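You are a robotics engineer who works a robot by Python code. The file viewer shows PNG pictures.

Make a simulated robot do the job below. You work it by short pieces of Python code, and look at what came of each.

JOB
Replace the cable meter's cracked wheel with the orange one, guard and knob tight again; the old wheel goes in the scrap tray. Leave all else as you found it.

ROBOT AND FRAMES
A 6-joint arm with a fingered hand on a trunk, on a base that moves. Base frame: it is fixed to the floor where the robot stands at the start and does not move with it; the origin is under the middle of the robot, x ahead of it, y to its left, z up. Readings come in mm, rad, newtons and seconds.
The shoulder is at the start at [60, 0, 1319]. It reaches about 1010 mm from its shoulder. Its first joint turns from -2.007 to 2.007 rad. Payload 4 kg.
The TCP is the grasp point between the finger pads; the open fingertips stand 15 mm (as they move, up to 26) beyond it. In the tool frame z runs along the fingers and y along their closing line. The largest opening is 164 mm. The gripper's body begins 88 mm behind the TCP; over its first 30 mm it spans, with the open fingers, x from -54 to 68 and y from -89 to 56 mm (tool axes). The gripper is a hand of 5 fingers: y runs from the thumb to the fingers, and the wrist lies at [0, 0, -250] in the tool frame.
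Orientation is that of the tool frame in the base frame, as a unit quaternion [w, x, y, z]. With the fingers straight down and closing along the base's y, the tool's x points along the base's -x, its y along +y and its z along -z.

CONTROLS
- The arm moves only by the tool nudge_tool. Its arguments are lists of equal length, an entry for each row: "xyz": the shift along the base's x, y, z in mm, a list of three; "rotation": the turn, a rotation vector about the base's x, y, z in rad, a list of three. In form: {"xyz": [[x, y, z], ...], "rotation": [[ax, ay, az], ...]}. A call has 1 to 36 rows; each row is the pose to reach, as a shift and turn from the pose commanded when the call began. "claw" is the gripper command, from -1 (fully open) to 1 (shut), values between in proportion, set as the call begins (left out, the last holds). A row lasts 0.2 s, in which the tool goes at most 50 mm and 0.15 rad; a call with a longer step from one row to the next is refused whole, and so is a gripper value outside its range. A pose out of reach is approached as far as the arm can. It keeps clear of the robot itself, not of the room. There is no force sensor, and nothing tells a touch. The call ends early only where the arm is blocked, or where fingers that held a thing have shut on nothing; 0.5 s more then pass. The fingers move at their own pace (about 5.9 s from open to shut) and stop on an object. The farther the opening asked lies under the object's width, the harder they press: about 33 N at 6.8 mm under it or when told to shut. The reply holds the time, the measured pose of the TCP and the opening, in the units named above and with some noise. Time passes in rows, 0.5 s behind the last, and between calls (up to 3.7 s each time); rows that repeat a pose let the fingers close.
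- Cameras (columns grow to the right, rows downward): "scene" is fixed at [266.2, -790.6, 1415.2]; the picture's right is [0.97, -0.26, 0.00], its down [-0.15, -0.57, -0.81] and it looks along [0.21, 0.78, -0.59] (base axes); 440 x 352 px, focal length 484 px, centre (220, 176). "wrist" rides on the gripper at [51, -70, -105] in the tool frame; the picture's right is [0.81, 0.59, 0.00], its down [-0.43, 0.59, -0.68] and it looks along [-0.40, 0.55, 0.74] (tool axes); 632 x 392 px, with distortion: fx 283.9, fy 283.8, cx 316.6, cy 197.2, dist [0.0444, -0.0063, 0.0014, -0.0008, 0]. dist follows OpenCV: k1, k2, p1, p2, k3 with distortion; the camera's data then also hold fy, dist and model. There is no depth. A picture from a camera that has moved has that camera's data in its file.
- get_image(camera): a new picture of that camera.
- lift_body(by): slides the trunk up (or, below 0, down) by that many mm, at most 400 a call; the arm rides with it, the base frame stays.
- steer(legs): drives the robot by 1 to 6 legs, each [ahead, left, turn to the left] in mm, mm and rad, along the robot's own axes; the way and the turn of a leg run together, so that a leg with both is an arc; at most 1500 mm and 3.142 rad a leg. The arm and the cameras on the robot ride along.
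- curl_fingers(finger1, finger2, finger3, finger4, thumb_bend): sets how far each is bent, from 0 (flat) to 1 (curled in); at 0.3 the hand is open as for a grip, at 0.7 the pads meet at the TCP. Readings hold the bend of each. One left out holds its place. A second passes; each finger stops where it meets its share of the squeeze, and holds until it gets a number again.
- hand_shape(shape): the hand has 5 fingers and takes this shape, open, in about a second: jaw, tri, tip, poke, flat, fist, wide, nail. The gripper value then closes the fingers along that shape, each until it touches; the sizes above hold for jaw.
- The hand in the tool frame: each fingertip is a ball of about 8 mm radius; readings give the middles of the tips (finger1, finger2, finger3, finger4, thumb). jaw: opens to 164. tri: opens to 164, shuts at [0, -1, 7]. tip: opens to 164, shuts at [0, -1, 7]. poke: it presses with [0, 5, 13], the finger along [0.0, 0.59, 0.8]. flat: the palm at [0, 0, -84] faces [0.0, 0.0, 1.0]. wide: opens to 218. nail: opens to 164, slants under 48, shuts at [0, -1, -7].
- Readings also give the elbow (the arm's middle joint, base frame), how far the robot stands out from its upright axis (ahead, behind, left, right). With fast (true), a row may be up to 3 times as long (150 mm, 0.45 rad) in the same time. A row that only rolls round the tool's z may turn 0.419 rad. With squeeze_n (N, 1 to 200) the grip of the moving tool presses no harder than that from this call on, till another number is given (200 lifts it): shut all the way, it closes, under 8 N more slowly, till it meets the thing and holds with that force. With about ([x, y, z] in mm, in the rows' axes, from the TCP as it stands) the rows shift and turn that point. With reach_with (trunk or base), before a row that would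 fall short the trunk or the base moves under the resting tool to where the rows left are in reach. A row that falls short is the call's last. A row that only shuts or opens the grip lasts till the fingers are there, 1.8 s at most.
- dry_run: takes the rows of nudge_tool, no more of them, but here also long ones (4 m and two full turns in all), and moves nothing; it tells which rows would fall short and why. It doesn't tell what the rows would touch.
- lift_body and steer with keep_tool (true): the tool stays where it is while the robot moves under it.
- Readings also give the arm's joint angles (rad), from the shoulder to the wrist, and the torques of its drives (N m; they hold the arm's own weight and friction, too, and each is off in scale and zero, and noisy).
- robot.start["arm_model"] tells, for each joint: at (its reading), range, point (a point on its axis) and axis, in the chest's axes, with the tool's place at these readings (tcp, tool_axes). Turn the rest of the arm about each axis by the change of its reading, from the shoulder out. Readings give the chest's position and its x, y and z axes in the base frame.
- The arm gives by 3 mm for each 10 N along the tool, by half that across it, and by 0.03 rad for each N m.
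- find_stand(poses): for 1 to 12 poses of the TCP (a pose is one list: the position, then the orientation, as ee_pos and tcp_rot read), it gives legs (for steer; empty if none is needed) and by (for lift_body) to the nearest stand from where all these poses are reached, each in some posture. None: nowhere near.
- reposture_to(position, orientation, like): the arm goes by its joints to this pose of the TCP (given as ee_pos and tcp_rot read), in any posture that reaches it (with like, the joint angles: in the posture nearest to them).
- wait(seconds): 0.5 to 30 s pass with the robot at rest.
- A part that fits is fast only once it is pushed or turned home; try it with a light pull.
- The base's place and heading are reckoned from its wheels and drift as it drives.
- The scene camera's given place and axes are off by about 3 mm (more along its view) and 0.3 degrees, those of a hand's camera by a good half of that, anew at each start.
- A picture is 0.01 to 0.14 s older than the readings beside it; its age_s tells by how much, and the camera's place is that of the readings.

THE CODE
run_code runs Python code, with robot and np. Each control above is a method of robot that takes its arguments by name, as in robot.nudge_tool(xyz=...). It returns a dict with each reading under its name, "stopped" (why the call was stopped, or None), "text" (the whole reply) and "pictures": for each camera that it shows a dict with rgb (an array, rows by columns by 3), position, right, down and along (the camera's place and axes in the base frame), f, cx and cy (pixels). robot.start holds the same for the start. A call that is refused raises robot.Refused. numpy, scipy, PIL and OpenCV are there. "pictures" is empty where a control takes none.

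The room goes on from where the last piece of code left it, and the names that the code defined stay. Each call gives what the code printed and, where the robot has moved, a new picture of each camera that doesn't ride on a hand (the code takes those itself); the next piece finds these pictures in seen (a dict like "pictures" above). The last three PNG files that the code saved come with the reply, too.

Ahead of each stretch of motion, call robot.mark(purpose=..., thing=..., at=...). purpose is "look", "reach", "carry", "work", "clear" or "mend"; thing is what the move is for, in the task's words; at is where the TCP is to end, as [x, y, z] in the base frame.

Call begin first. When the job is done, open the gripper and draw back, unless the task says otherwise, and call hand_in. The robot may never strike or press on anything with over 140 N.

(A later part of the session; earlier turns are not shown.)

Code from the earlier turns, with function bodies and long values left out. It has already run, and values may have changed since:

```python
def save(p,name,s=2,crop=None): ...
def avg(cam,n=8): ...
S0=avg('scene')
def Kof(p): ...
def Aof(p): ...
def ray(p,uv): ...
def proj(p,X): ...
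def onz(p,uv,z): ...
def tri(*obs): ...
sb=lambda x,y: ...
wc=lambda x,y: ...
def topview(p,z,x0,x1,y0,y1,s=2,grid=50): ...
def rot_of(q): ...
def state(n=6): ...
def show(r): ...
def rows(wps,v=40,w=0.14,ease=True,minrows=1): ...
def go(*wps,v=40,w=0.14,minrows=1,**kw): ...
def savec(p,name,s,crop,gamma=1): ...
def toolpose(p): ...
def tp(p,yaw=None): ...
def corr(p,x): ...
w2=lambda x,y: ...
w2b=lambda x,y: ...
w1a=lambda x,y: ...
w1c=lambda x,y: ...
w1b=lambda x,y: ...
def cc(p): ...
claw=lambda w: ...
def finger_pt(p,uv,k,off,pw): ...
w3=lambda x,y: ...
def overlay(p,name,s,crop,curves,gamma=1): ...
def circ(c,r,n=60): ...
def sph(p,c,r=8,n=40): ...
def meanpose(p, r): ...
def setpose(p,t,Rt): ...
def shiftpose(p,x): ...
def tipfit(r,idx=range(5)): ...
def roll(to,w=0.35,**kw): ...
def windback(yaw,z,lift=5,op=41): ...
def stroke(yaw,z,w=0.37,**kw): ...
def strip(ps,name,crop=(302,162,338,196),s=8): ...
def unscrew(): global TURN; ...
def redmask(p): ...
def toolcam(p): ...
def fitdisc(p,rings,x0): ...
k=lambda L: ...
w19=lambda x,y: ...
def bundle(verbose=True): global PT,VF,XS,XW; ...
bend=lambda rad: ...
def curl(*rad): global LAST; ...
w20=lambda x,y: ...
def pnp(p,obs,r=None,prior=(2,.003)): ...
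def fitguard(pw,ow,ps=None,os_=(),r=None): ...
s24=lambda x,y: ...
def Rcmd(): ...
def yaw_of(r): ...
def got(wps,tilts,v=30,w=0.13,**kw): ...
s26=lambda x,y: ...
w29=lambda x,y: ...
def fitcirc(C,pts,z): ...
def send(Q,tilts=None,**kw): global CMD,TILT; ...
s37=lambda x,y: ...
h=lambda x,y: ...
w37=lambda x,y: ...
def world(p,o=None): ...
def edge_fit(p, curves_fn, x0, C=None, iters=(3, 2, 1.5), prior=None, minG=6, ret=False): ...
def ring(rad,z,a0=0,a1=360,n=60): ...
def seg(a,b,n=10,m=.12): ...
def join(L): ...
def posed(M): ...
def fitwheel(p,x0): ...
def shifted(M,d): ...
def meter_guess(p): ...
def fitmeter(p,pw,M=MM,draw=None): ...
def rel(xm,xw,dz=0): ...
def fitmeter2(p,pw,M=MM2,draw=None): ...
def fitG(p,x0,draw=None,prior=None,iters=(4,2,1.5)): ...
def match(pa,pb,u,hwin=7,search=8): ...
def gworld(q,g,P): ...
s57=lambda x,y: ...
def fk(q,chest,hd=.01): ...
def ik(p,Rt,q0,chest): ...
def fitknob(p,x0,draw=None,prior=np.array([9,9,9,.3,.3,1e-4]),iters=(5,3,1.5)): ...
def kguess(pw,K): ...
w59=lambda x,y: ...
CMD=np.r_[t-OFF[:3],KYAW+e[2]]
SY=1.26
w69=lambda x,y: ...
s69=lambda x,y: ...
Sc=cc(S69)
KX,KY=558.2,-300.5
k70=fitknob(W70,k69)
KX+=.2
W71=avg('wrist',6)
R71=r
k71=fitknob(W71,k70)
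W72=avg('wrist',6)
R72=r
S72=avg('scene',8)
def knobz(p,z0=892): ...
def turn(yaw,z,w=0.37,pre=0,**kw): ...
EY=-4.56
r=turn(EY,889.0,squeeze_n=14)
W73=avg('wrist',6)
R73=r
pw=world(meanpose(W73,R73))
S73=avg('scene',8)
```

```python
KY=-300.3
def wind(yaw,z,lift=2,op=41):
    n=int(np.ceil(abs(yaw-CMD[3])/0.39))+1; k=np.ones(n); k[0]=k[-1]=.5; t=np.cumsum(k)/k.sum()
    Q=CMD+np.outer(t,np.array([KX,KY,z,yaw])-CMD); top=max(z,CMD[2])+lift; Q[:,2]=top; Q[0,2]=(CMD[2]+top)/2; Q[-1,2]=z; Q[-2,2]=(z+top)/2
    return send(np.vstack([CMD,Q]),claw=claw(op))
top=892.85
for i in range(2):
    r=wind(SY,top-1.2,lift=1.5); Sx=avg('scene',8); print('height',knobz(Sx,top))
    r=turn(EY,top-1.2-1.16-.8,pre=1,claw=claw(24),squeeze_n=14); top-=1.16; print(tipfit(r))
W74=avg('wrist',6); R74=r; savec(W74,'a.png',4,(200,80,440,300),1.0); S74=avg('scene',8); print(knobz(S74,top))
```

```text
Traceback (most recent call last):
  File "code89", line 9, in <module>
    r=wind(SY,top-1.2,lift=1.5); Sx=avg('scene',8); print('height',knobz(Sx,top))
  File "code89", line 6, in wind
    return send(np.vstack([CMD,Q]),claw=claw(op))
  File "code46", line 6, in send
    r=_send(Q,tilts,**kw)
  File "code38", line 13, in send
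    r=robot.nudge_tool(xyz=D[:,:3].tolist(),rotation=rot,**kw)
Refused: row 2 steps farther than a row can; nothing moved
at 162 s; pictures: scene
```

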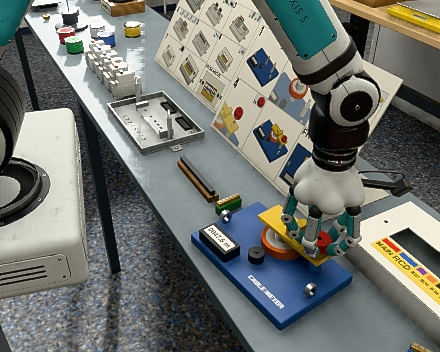

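```python
def wind(yaw,z,lift=1.5,op=41):
    hi=max(z,CMD[2])+lift; z1=min(hi,CMD[2]+3)
    a=np.array([KX,KY,z1,CMD[3]+.13]); b=np.array([KX,KY,hi,yaw-.13]); n=int(np.ceil((b[3]-a[3])/.4))
    Q=a+np.outer(np.arange(n+1)/n,b-a); Q[:,2]=np.minimum(hi,z1+.7*np.arange(n+1))
    return send(np.vstack([CMD,Q,[KX,KY,z,yaw]]),claw=claw(op))
top=892.85
for i in range(2):
    r=wind(SY,top-1.2,lift=1.5); Sx=avg('scene',8); print('height',knobz(Sx,top))
    r=turn(EY,top-1.2-1.16-.8,pre=1,claw=claw(24),squeeze_n=14); top-=1.16; print(tipfit(r))
W74=avg('wrist',6); R74=r; savec(W74,'a.png',4,(200,80,440,300),1.0); S74=avg('scene',8); print(knobz(S74,top))
```

```text
t 167.1 stopped None pos [558.8, -299.7, 892.6] cmd [ 558.4  -300.3   891.65    1.26] roterr [-0.0091, 0.0057, 0.0054] w 41.7
 q [0.084, 0.438, 0.0, 2.093, -0.012, 0.614, -2.902] tau [-0.31, -25.46, 0.49, -5.85, -0.04, -0.05, -0.05]
 bend [0.6, 0.6, 0.6, 0.61, 0.6] tips [[26.6, -9.2, 7.5], [15.6, 22.9, 6.4], [-17.1, 22.9, 5.8], [-25.4, -8.8, 5.6], [-0.6, -27.9, 6.4]] base [47.3, -266.5, 0.014] chest [53.5, -265.2, 1149.0]
n 70 median 0.17730717693853731
height [892.93   0.12]
t 172.0 stopped None pos [559.5, -299.2, 890.6] cmd [ 558.4  -300.3   889.69   -4.56] roterr [-0.0072, 0.0009, 0.0061] w 32.2
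 q [0.086, 0.44, 0.0, 2.094, -0.009, 0.606, 2.915] tau [-0.47, -23.28, 0.51, -4.64, -0.06, 0.27, -0.03]
 bend [0.64, 0.63, 0.63, 0.64, 0.62] tips [[21.1, -7.1, 5.9], [12.0, 19.5, 5.5], [-12.0, 18.7, 5.9], [-19.7, -6.1, 5.1], [0.0, -23.9, 5.6]] base [47.3, -266.5, 0.014] chest [53.4, -265.2, 1149.0]
(array([ 0.78, -0.25, 22.4 ]), array([ 0.37, -0.74,  0.  ]), array([-0.96,  0.32,  0.46, -1.09,  1.27]))
t 176.5 stopped None pos [559.5, -299.1, 891.1] cmd [ 558.4  -300.3   890.49    1.26] roterr [0.0004, 0.0028, 0.0114] w 39.9
 q [0.089, 0.44, 0.0, 2.093, 0.002, 0.611, -2.923] tau [-0.03, -26.09, 0.53, -5.62, -0.06, 0.0, -0.03]
 bend [0.6, 0.6, 0.6, 0.6, 0.6] tips [[26.4, -7.8, 5.7], [16.7, 23.6, 7.0], [-16.3, 22.9, 6.9], [-27.4, -8.2, 7.3], [-0.5, -28.2, 6.8]] base [47.3, -266.5, 0.014] chest [53.5, -265.2, 1149.0]
n 72 median 0.13457454836561694
height [891.74   0.11]
t 181.1 stopped None pos [558.4, -300.1, 889.0] cmd [ 558.4  -300.3   888.53   -4.56] roterr [-0.0017, 0.0041, 0.0033] w 30.3
 q [0.087, 0.443, 0.0, 2.094, -0.002, 0.606, 2.908] tau [0.27, -26.43, 0.7, -5.74, 0.01, -0.02, 0.01]
 bend [0.63, 0.63, 0.64, 0.63, 0.63] tips [[21.7, -7.0, 6.0], [14.0, 17.6, 6.9], [-13.3, 17.0, 5.8], [-21.1, -7.2, 6.4], [0.4, -21.5, 5.9]] base [47.4, -266.5, 0.014] chest [53.6, -265.4, 1149.0]
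(array([ 0.41,  0.09, 22.14]), array([-0.03, -0.42,  0.  ]), array([ 0.31,  0.03, -0.37,  0.57, -0.54]))
n 50 median 0.2518277360239728
[890.78  -0.15]
at 181 s; pictures: scene, a.png
```

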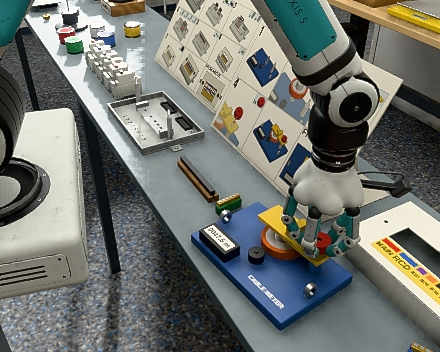

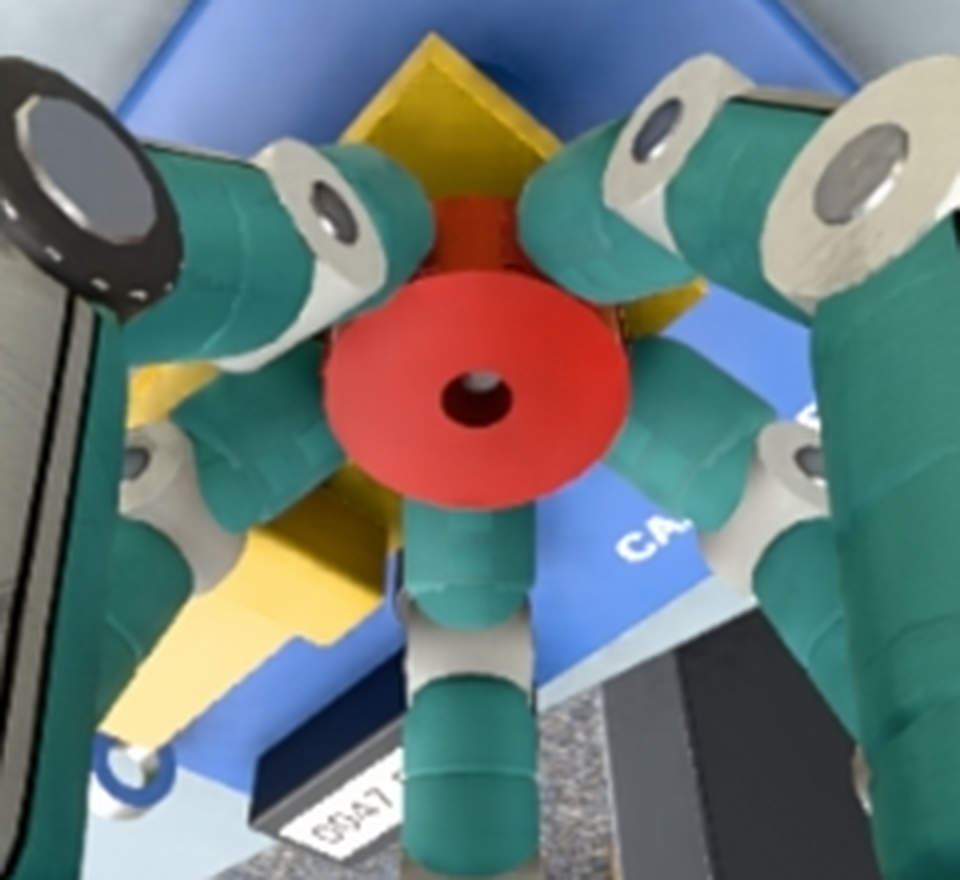

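```python
r=wind(SY,889.6,lift=2.8,op=40); Sx=avg('scene',8); print('height',knobz(Sx,top))
r=turn(EY,887.9,pre=1,claw=claw(24),squeeze_n=14); top-=1.16; print(tipfit(r))
r=wind(0.0,888.8,lift=3.5,op=40); S75=avg('scene',8); print('height',knobz(S75,top))
W75=avg('wrist',6); savec(W75,'a.png',4,(200,80,440,300),1.0); save(S75,'c.png',7,(180,190,370,352))
```

```text
t 185.8 stopped None pos [558.4, -299.9, 889.6] cmd [ 558.4  -300.3   889.6     1.26] roterr [-0.0072, -0.0003, 0.0098] w 41.0
 q [0.084, 0.442, 0.0, 2.094, -0.01, 0.606, -2.909] tau [-0.6, -25.61, 0.63, -5.52, -0.27, -0.06, 0.01]
 bend [0.6, 0.61, 0.61, 0.6, 0.6] tips [[27.2, -8.8, 5.9], [15.6, 23.1, 5.9], [-15.7, 22.2, 6.3], [-26.2, -8.9, 7.8], [-0.2, -27.8, 6.7]] base [47.3, -266.5, 0.014] chest [53.4, -265.2, 1149.0]
n 67 median 0.20227842838899482
height [890.63   0.25]
t 190.4 stopped None pos [558.7, -299.6, 888.5] cmd [ 558.4  -300.3   887.9    -4.56] roterr [-0.0033, 0.0054, 0.0033] w 31.2
 q [0.086, 0.447, 0.0, 2.093, -0.007, 0.606, 2.913] tau [-0.06, -28.04, 0.58, -8.1, -0.28, -0.4, -0.03]
 bend [0.63, 0.63, 0.63, 0.64, 0.62] tips [[22.4, -6.1, 6.7], [13.9, 18.0, 6.3], [-14.0, 17.6, 6.2], [-19.8, -6.2, 5.2], [-0.1, -22.4, 6.7]] base [47.3, -266.4, 0.014] chest [53.6, -265.1, 1149.0]
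(array([ 0.95,  0.24, 22.33]), array([-0.09, -0.98,  0.  ]), array([ 0.03, -0.35,  0.59, -0.6 ,  0.33]))
t 194.3 stopped None pos [559.6, -301.5, 889.9] cmd [ 558.4 -300.3  888.8    0. ] roterr [0.006, 0.008, 0.008] w 39.4
 q [0.094, 0.447, 0.0, 2.089, 0.009, 0.613, -1.67] tau [-0.3, -26.04, 0.15, -5.7, -0.27, -0.03, -0.04]
 bend [0.61, 0.61, 0.6, 0.6, 0.6] tips [[25.4, -9.1, 5.6], [15.9, 22.2, 5.8], [-16.7, 23.0, 7.0], [-26.2, -8.2, 7.2], [0.0, -28.4, 6.8]] base [47.3, -266.5, 0.014] chest [53.5, -265.3, 1149.0]
n 65 median 0.15308911127346775
height [889.61   0.19]
at 194 s; pictures: scene, a.png, c.png
```

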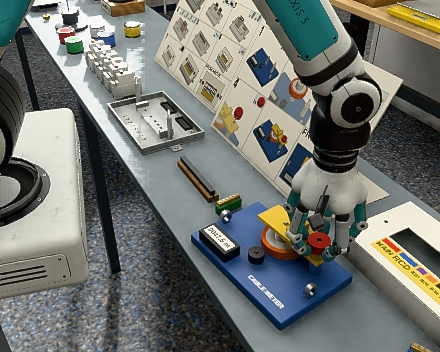

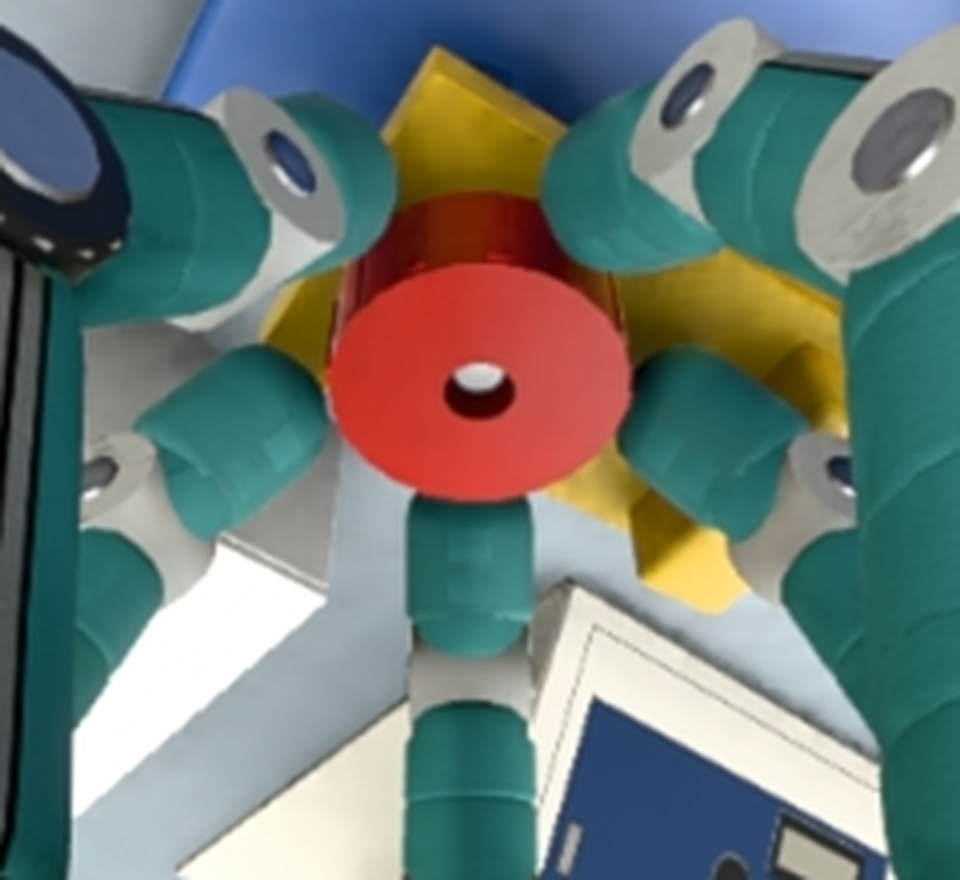

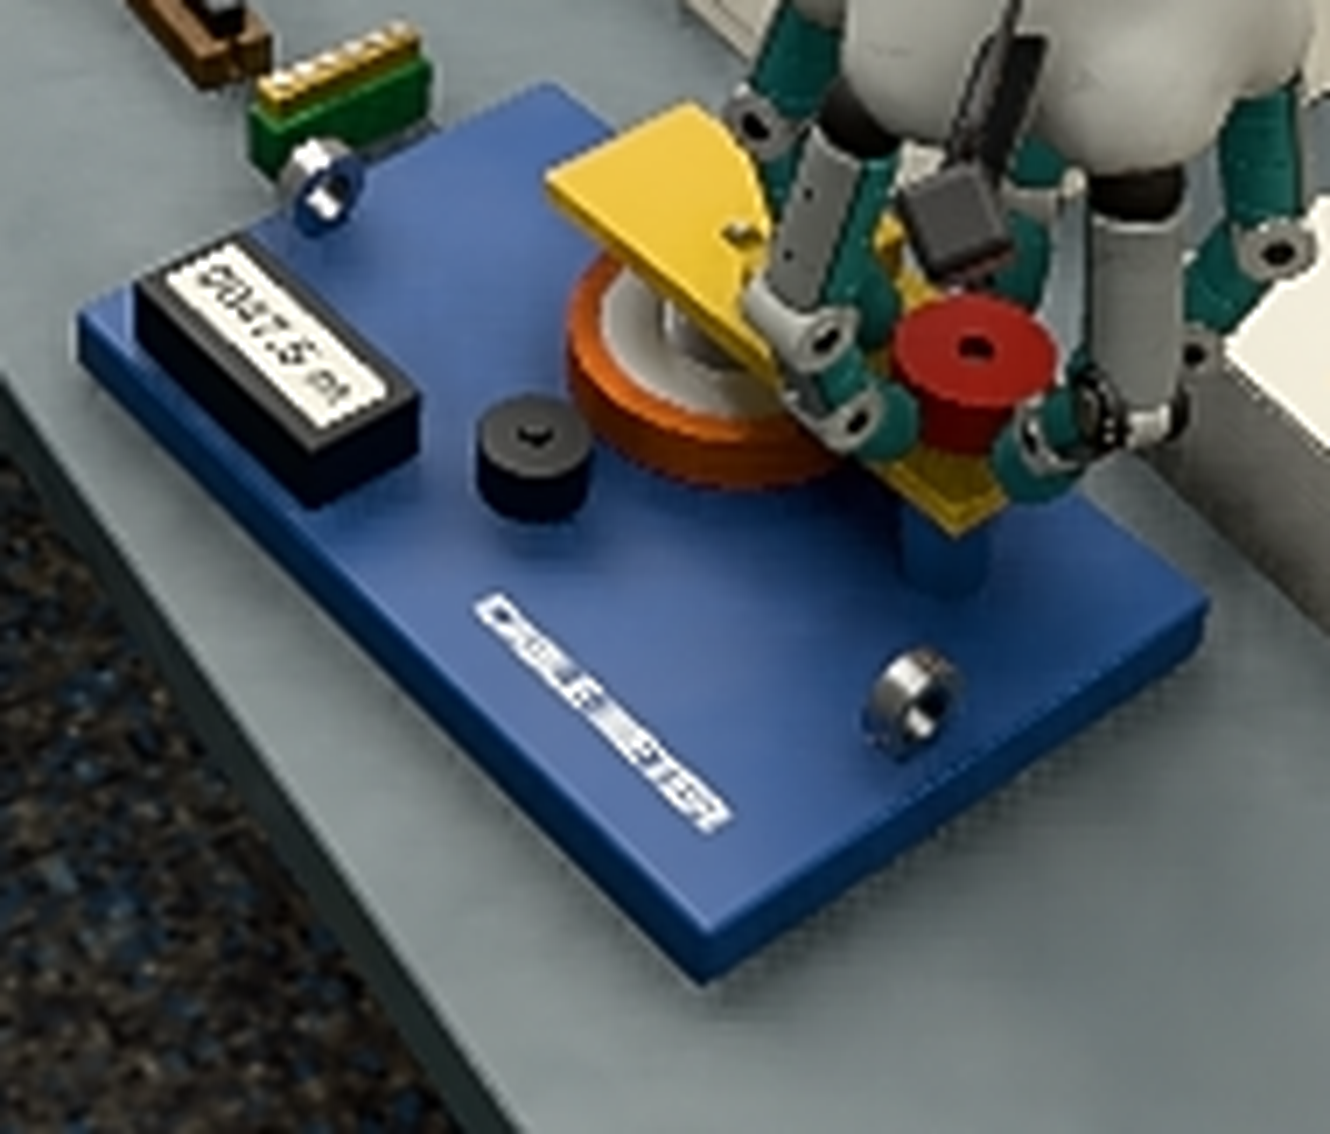

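```python
def twist(r):
    T=np.array(r['fingertips'])[:4]; a=np.radians([-18,54,126,198]); return round(float(np.mean(-T[:,0]*np.sin(a)+T[:,1]*np.cos(a))),2)
def moved():
    Sx=avg('scene',3); return [(match(S0,Sx,u)[0]-u).round(2).tolist() for u in ((219,236),(281,325))]
r=turn(-1.9,888.0,w=.3,pre=1,claw=claw(22),squeeze_n=20,quiet=True)
print(CMD[3],r['joint torques'],yaw_of(r)[2].round(4),twist(r),moved())
while r['joint torques'][6]<.13 and CMD[3]>-3.9:
    r=send([CMD+[0,0,-.03,-.15],CMD+[0,0,-.06,-.3]],quiet=True); m=moved()
    print(round(CMD[3],2),r['joint torques'],yaw_of(r)[2].round(4),twist(r),m)
    if np.abs(m).max()>.6: break
show(r)
W76=avg('wrist',6); savec(W76,'a.png',4,(200,80,440,300),1.0); S76=avg('scene',8); print(knobz(S76,889)); save(S76,'c.png',7,(180,190,370,352))
```

```text
-1.9 [-1.36, -26.05, 0.73, -7.79, 0.36, -0.54, -0.05] 0.0026 -0.38 [[0.0, 0.0], [0.0, 0.0]]
-2.2 [-0.96, -27.26, 0.53, -8.28, 0.63, -0.41, -0.01] 0.0009 -0.38 [[0.0, 0.0], [0.0, 0.0]]
-2.5 [-1.57, -28.19, 0.61, -7.97, 0.51, -0.61, 0.04] 0.0038 -0.65 [[0.0, 0.0], [0.0, 0.0]]
-2.8 [-1.13, -27.89, 0.36, -8.52, 0.9, -0.87, 0.16] 0.0061 -1.21 [[0.0, 0.0], [0.0, 0.0]]
t 199.3 stopped None pos [557.6, -300.2, 888.8] cmd [ 558.4  -300.3   887.82   -2.8 ] roterr [0.0003, -0.002, 0.0061] w 29.1
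 q [0.089, 0.443, 0.0, 2.101, 0.0, 0.595, 1.141] tau [-1.13, -27.89, 0.36, -8.52, 0.9, -0.87, 0.16]
 bend [0.63, 0.64, 0.64, 0.64, 0.63] tips [[22.0, -8.3, 5.6], [15.5, 17.6, 5.9], [-11.8, 17.4, 5.8], [-20.6, -5.8, 6.3], [0.1, -21.4, 6.2]] base [47.3, -266.5, 0.014] chest [53.1, -265.5, 1148.9]
n 44 median 0.2900073986281437
[889.04   0.34]
at 199 s; pictures: scene, a.png, c.png
```

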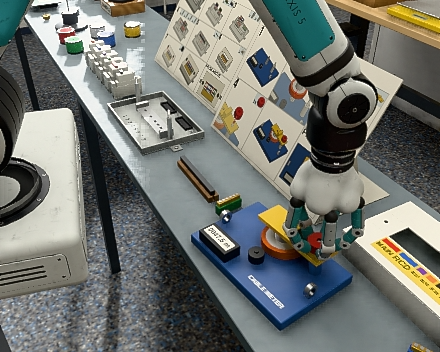

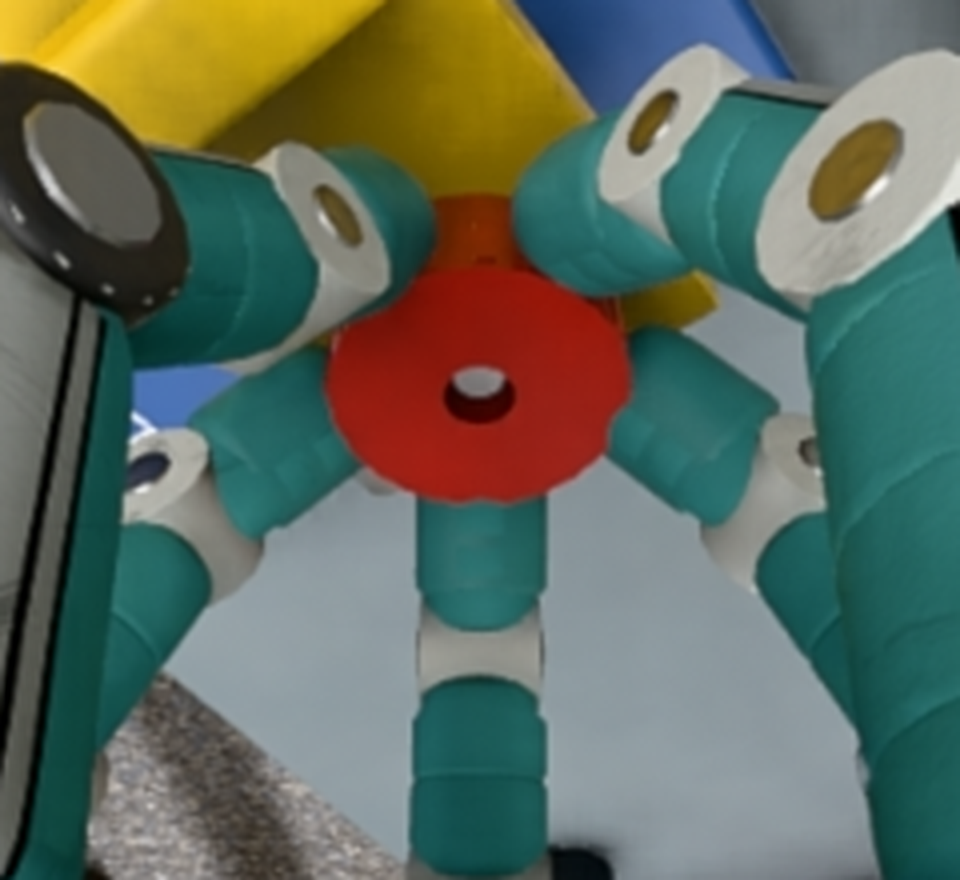

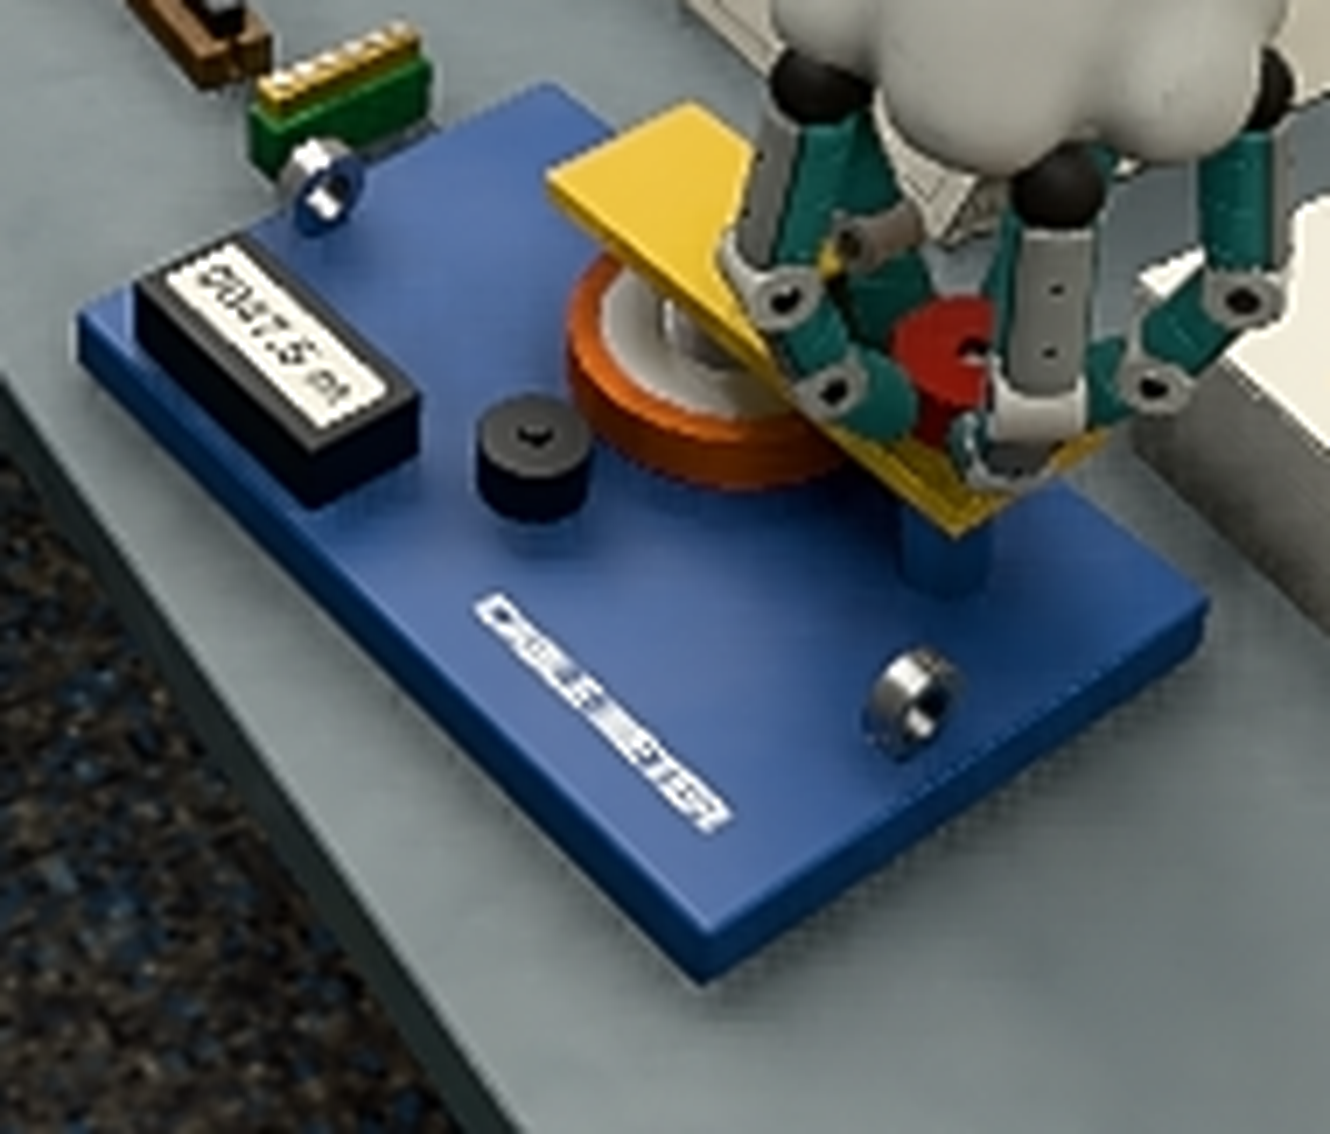

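```python
while r['joint torques'][6]<.36 and CMD[3]>-3.39:
    r=send([CMD+[0,0,-.03,-.15]],quiet=True); m=moved()
    print(round(CMD[3],2),r['joint torques'],yaw_of(r)[2].round(4),twist(r),m)
    if np.abs(m).max()>.6: break
show(r)
W77=avg('wrist',6); savec(W77,'a.png',4,(200,80,440,300),1.0); S77=avg('scene',8); print(knobz(S77,889)); save(S77,'c.png',7,(180,190,370,352))
```

```text
-2.95 [-1.0, -27.62, 0.48, -7.95, 0.88, -0.56, 0.21] 0.0147 -1.08 [[0.0, 0.0], [0.0, 0.0]]
-3.1 [-1.12, -28.04, 0.57, -8.29, 1.0, -0.7, 0.3] 0.0124 -1.36 [[0.0, 0.0], [0.0, 0.0]]
-3.25 [-1.04, -28.31, 0.6, -8.98, 1.04, -1.22, 0.46] 0.0184 -1.36 [[0.0, 0.0], [0.0, 0.0]]
t 201.1 stopped None pos [557.6, -300.0, 888.9] cmd [ 558.4  -300.3   887.73   -3.25] roterr [-0.004, 0.0002, 0.0184] w 28.5
 q [0.087, 0.445, 0.0, 2.096, -0.002, 0.602, 1.583] tau [-1.04, -28.31, 0.6, -8.98, 1.04, -1.22, 0.46]
 bend [0.63, 0.63, 0.64, 0.64, 0.63] tips [[22.0, -8.3, 5.6], [14.7, 17.3, 6.0], [-11.1, 18.3, 6.3], [-20.6, -5.8, 6.3], [0.1, -21.4, 6.2]] base [47.3, -266.5, 0.014] chest [53.1, -265.4, 1148.9]
n 39 median 0.27727525615164555
[889.14  -0.36]
at 201 s; pictures: scene, a.png, c.png
```

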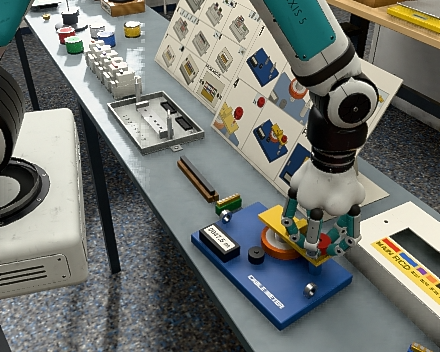

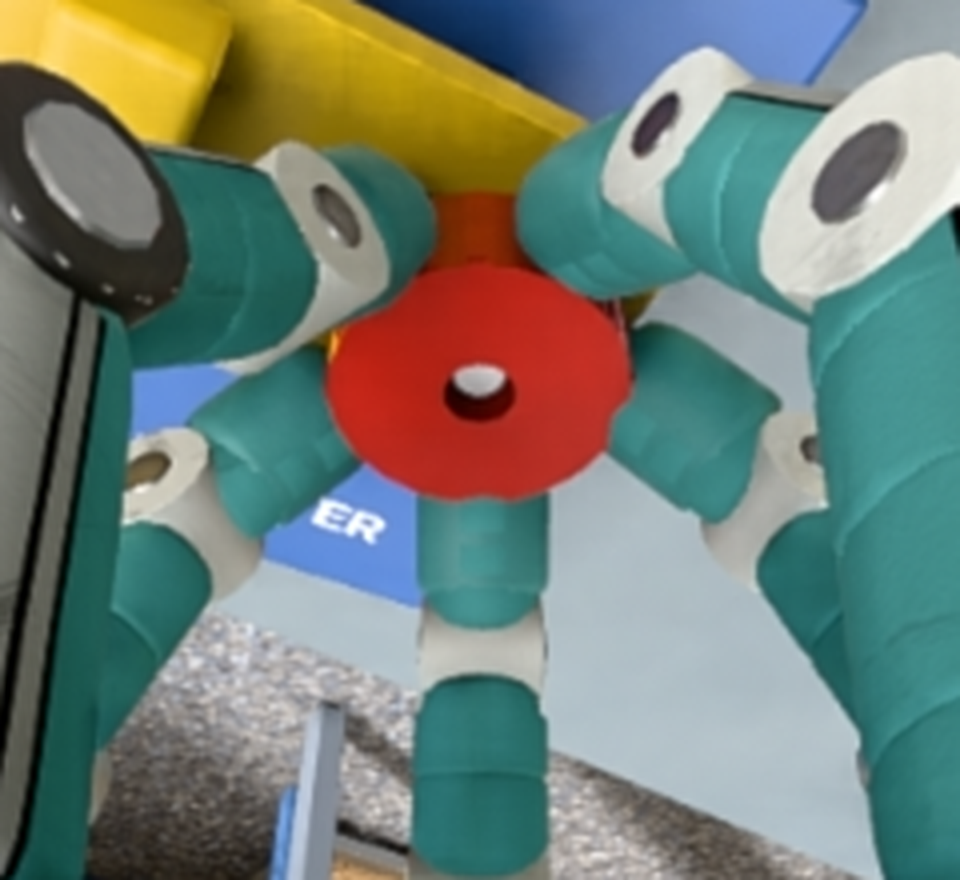

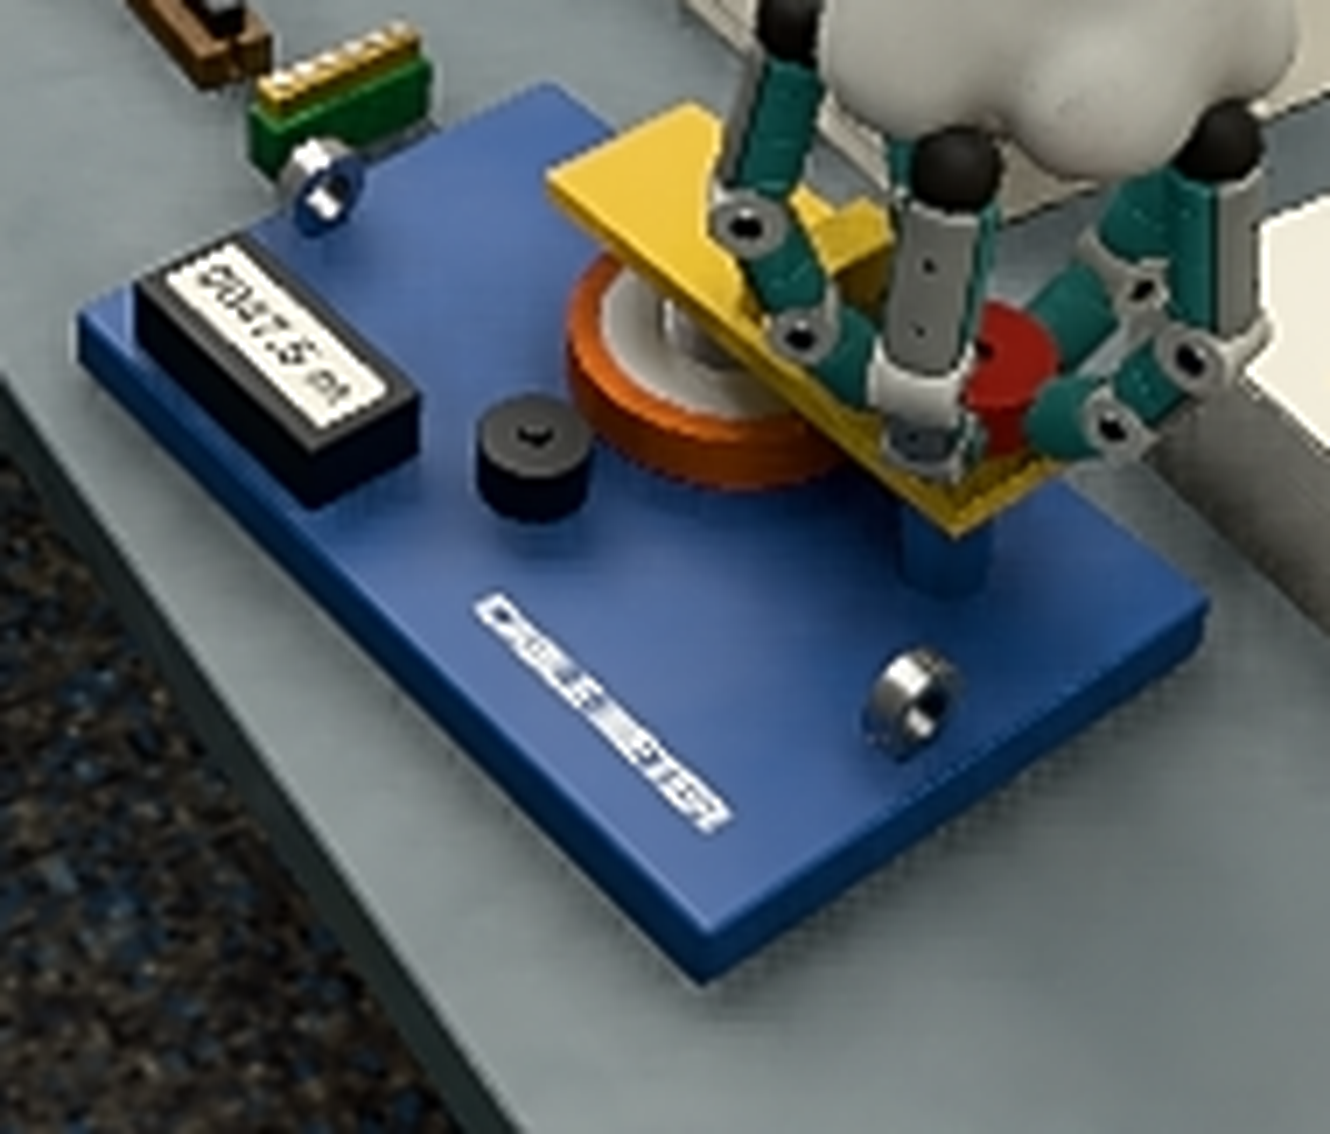

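```python
robot.mark(purpose='clear',thing='knob',at=[500,-470,1020])
r=send([CMD+[0,0,z,0] for z in (0,4,14,28)],claw=claw(43))
W78=avg('wrist',6); R78=r
r=got([[556,-305,965,CMD[3]],[500,-470,1020,CMD[3]]],[[0,0,0]]*2,v=[14,13],claw=-1.0,squeeze_n=200)
W79=avg('wrist',6); S79=avg('scene',10); print('knob height',knobz(S79,889),'at the start',knobz(S0,889))
savec(W78,'a.png',2,None,1.2); savec(W79,'b.png',2,None,1.2); save(S79,'c.png',3)
```

```text
t 203.2 stopped None pos [559.5, -300.5, 916.9] cmd [ 558.4  -300.3   915.73   -3.25] roterr [-0.0041, -0.0018, 0.0044] w 43.2
 q [0.087, 0.38, 0.0, 2.096, -0.003, 0.663, 1.599] tau [-0.4, -23.82, 0.34, -6.65, -0.13, 0.12, 0.0]
 bend [0.6, 0.59, 0.59, 0.59, 0.59] tips [[28.1, -8.8, 5.2], [18.1, 24.5, 7.5], [-16.7, 24.2, 6.6], [-28.0, -9.1, 6.5], [-0.2, -29.5, 7.0]] base [47.3, -266.5, 0.014] chest [53.3, -265.1, 1149.0]
t 207.5 stopped None pos [500.4, -469.9, 1021.9] cmd [ 500.   -470.   1020.     -3.25] roterr [-0.0021, -0.0019, 0.0064] w 162.5
 q [0.496, 0.166, 0.0, 2.068, 0.0, 0.904, 1.187] tau [-0.17, -21.06, 0.35, -7.66, -0.17, 0.05, 0.04]
 bend [0.3, 0.3, 0.3, 0.3, 0.31] tips [[84.6, -28.6, 6.1], [52.8, 72.2, 6.7], [-52.7, 73.1, 7.2], [-85.1, -28.4, 7.7], [-0.7, -91.0, 6.0]] base [47.3, -266.5, 0.014] chest [52.6, -265.6, 1149.6]
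n 79 median 0.178063614092299
n 79 median 0.18286269878740946
knob height [888.9    0.25] at the start [888.96   0.2 ]
at 207 s; pictures: scene, a.png, b.png, c.png
```

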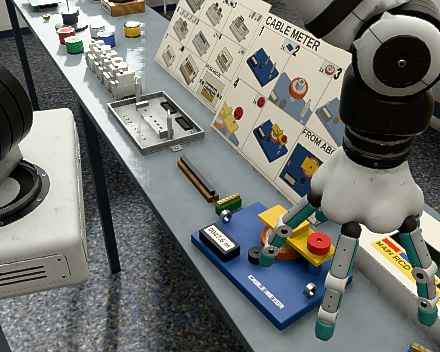

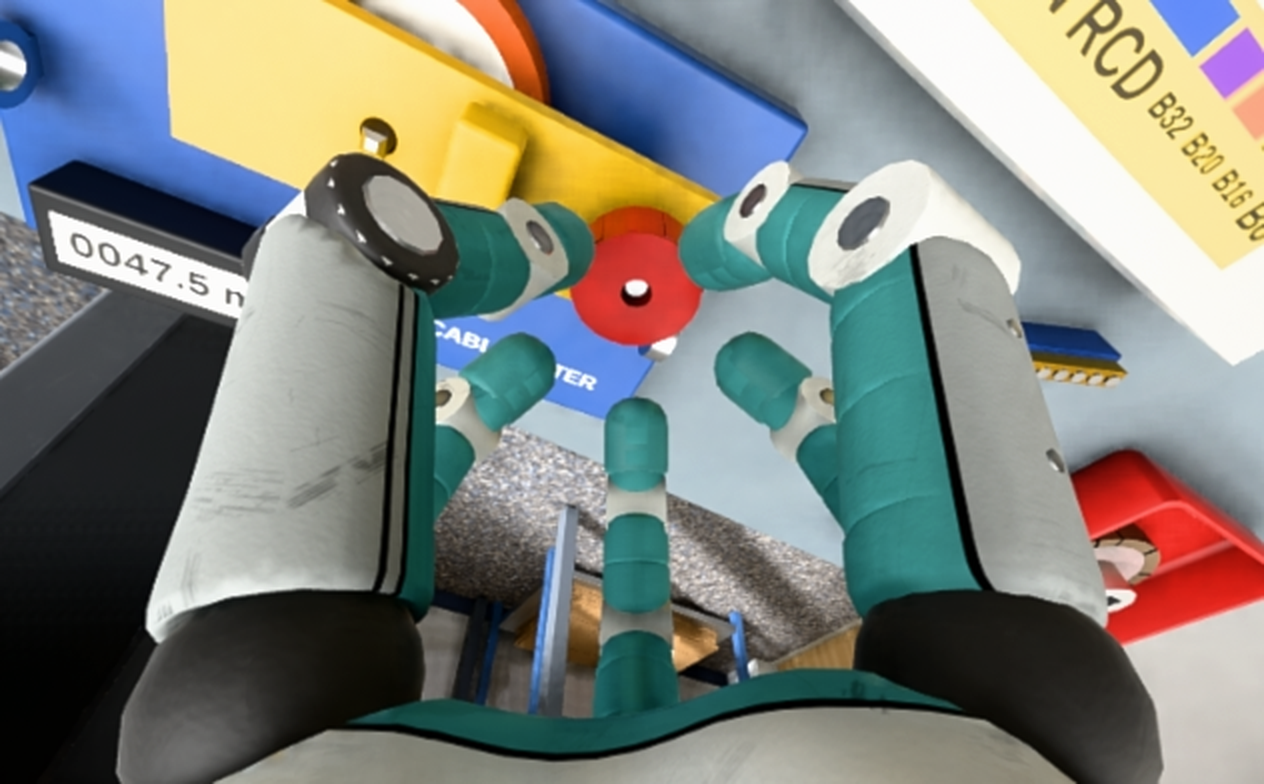

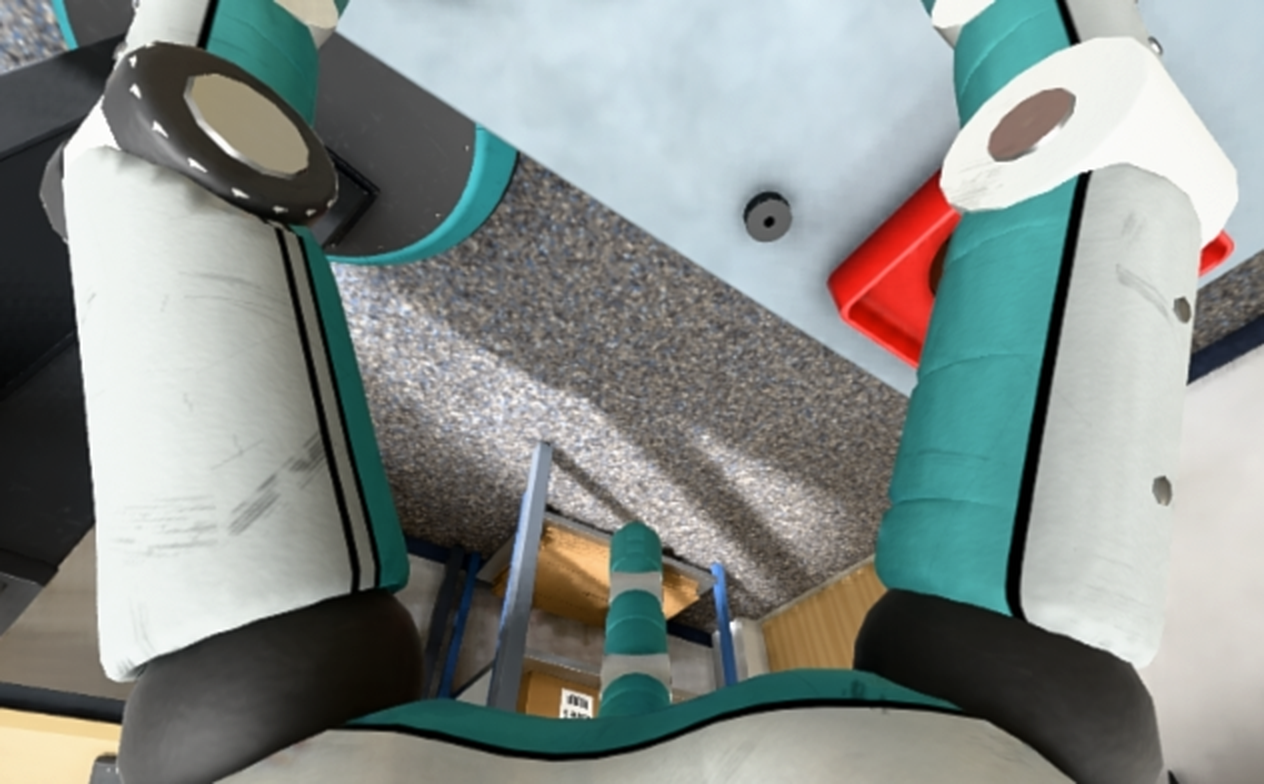

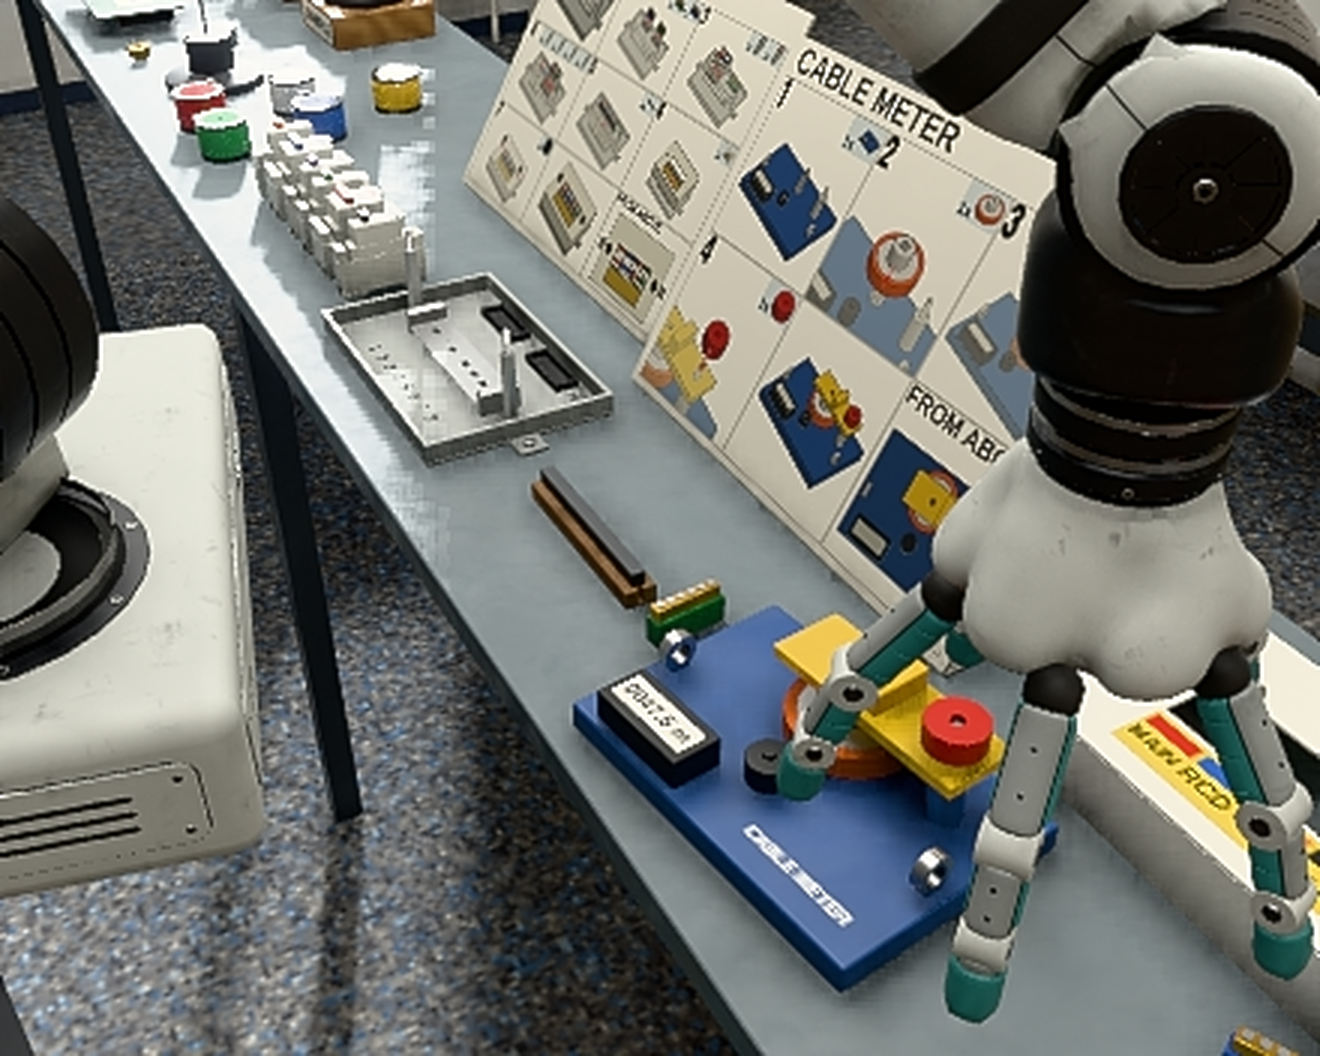

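Request:
hand_in()

```text
Handed in.
```

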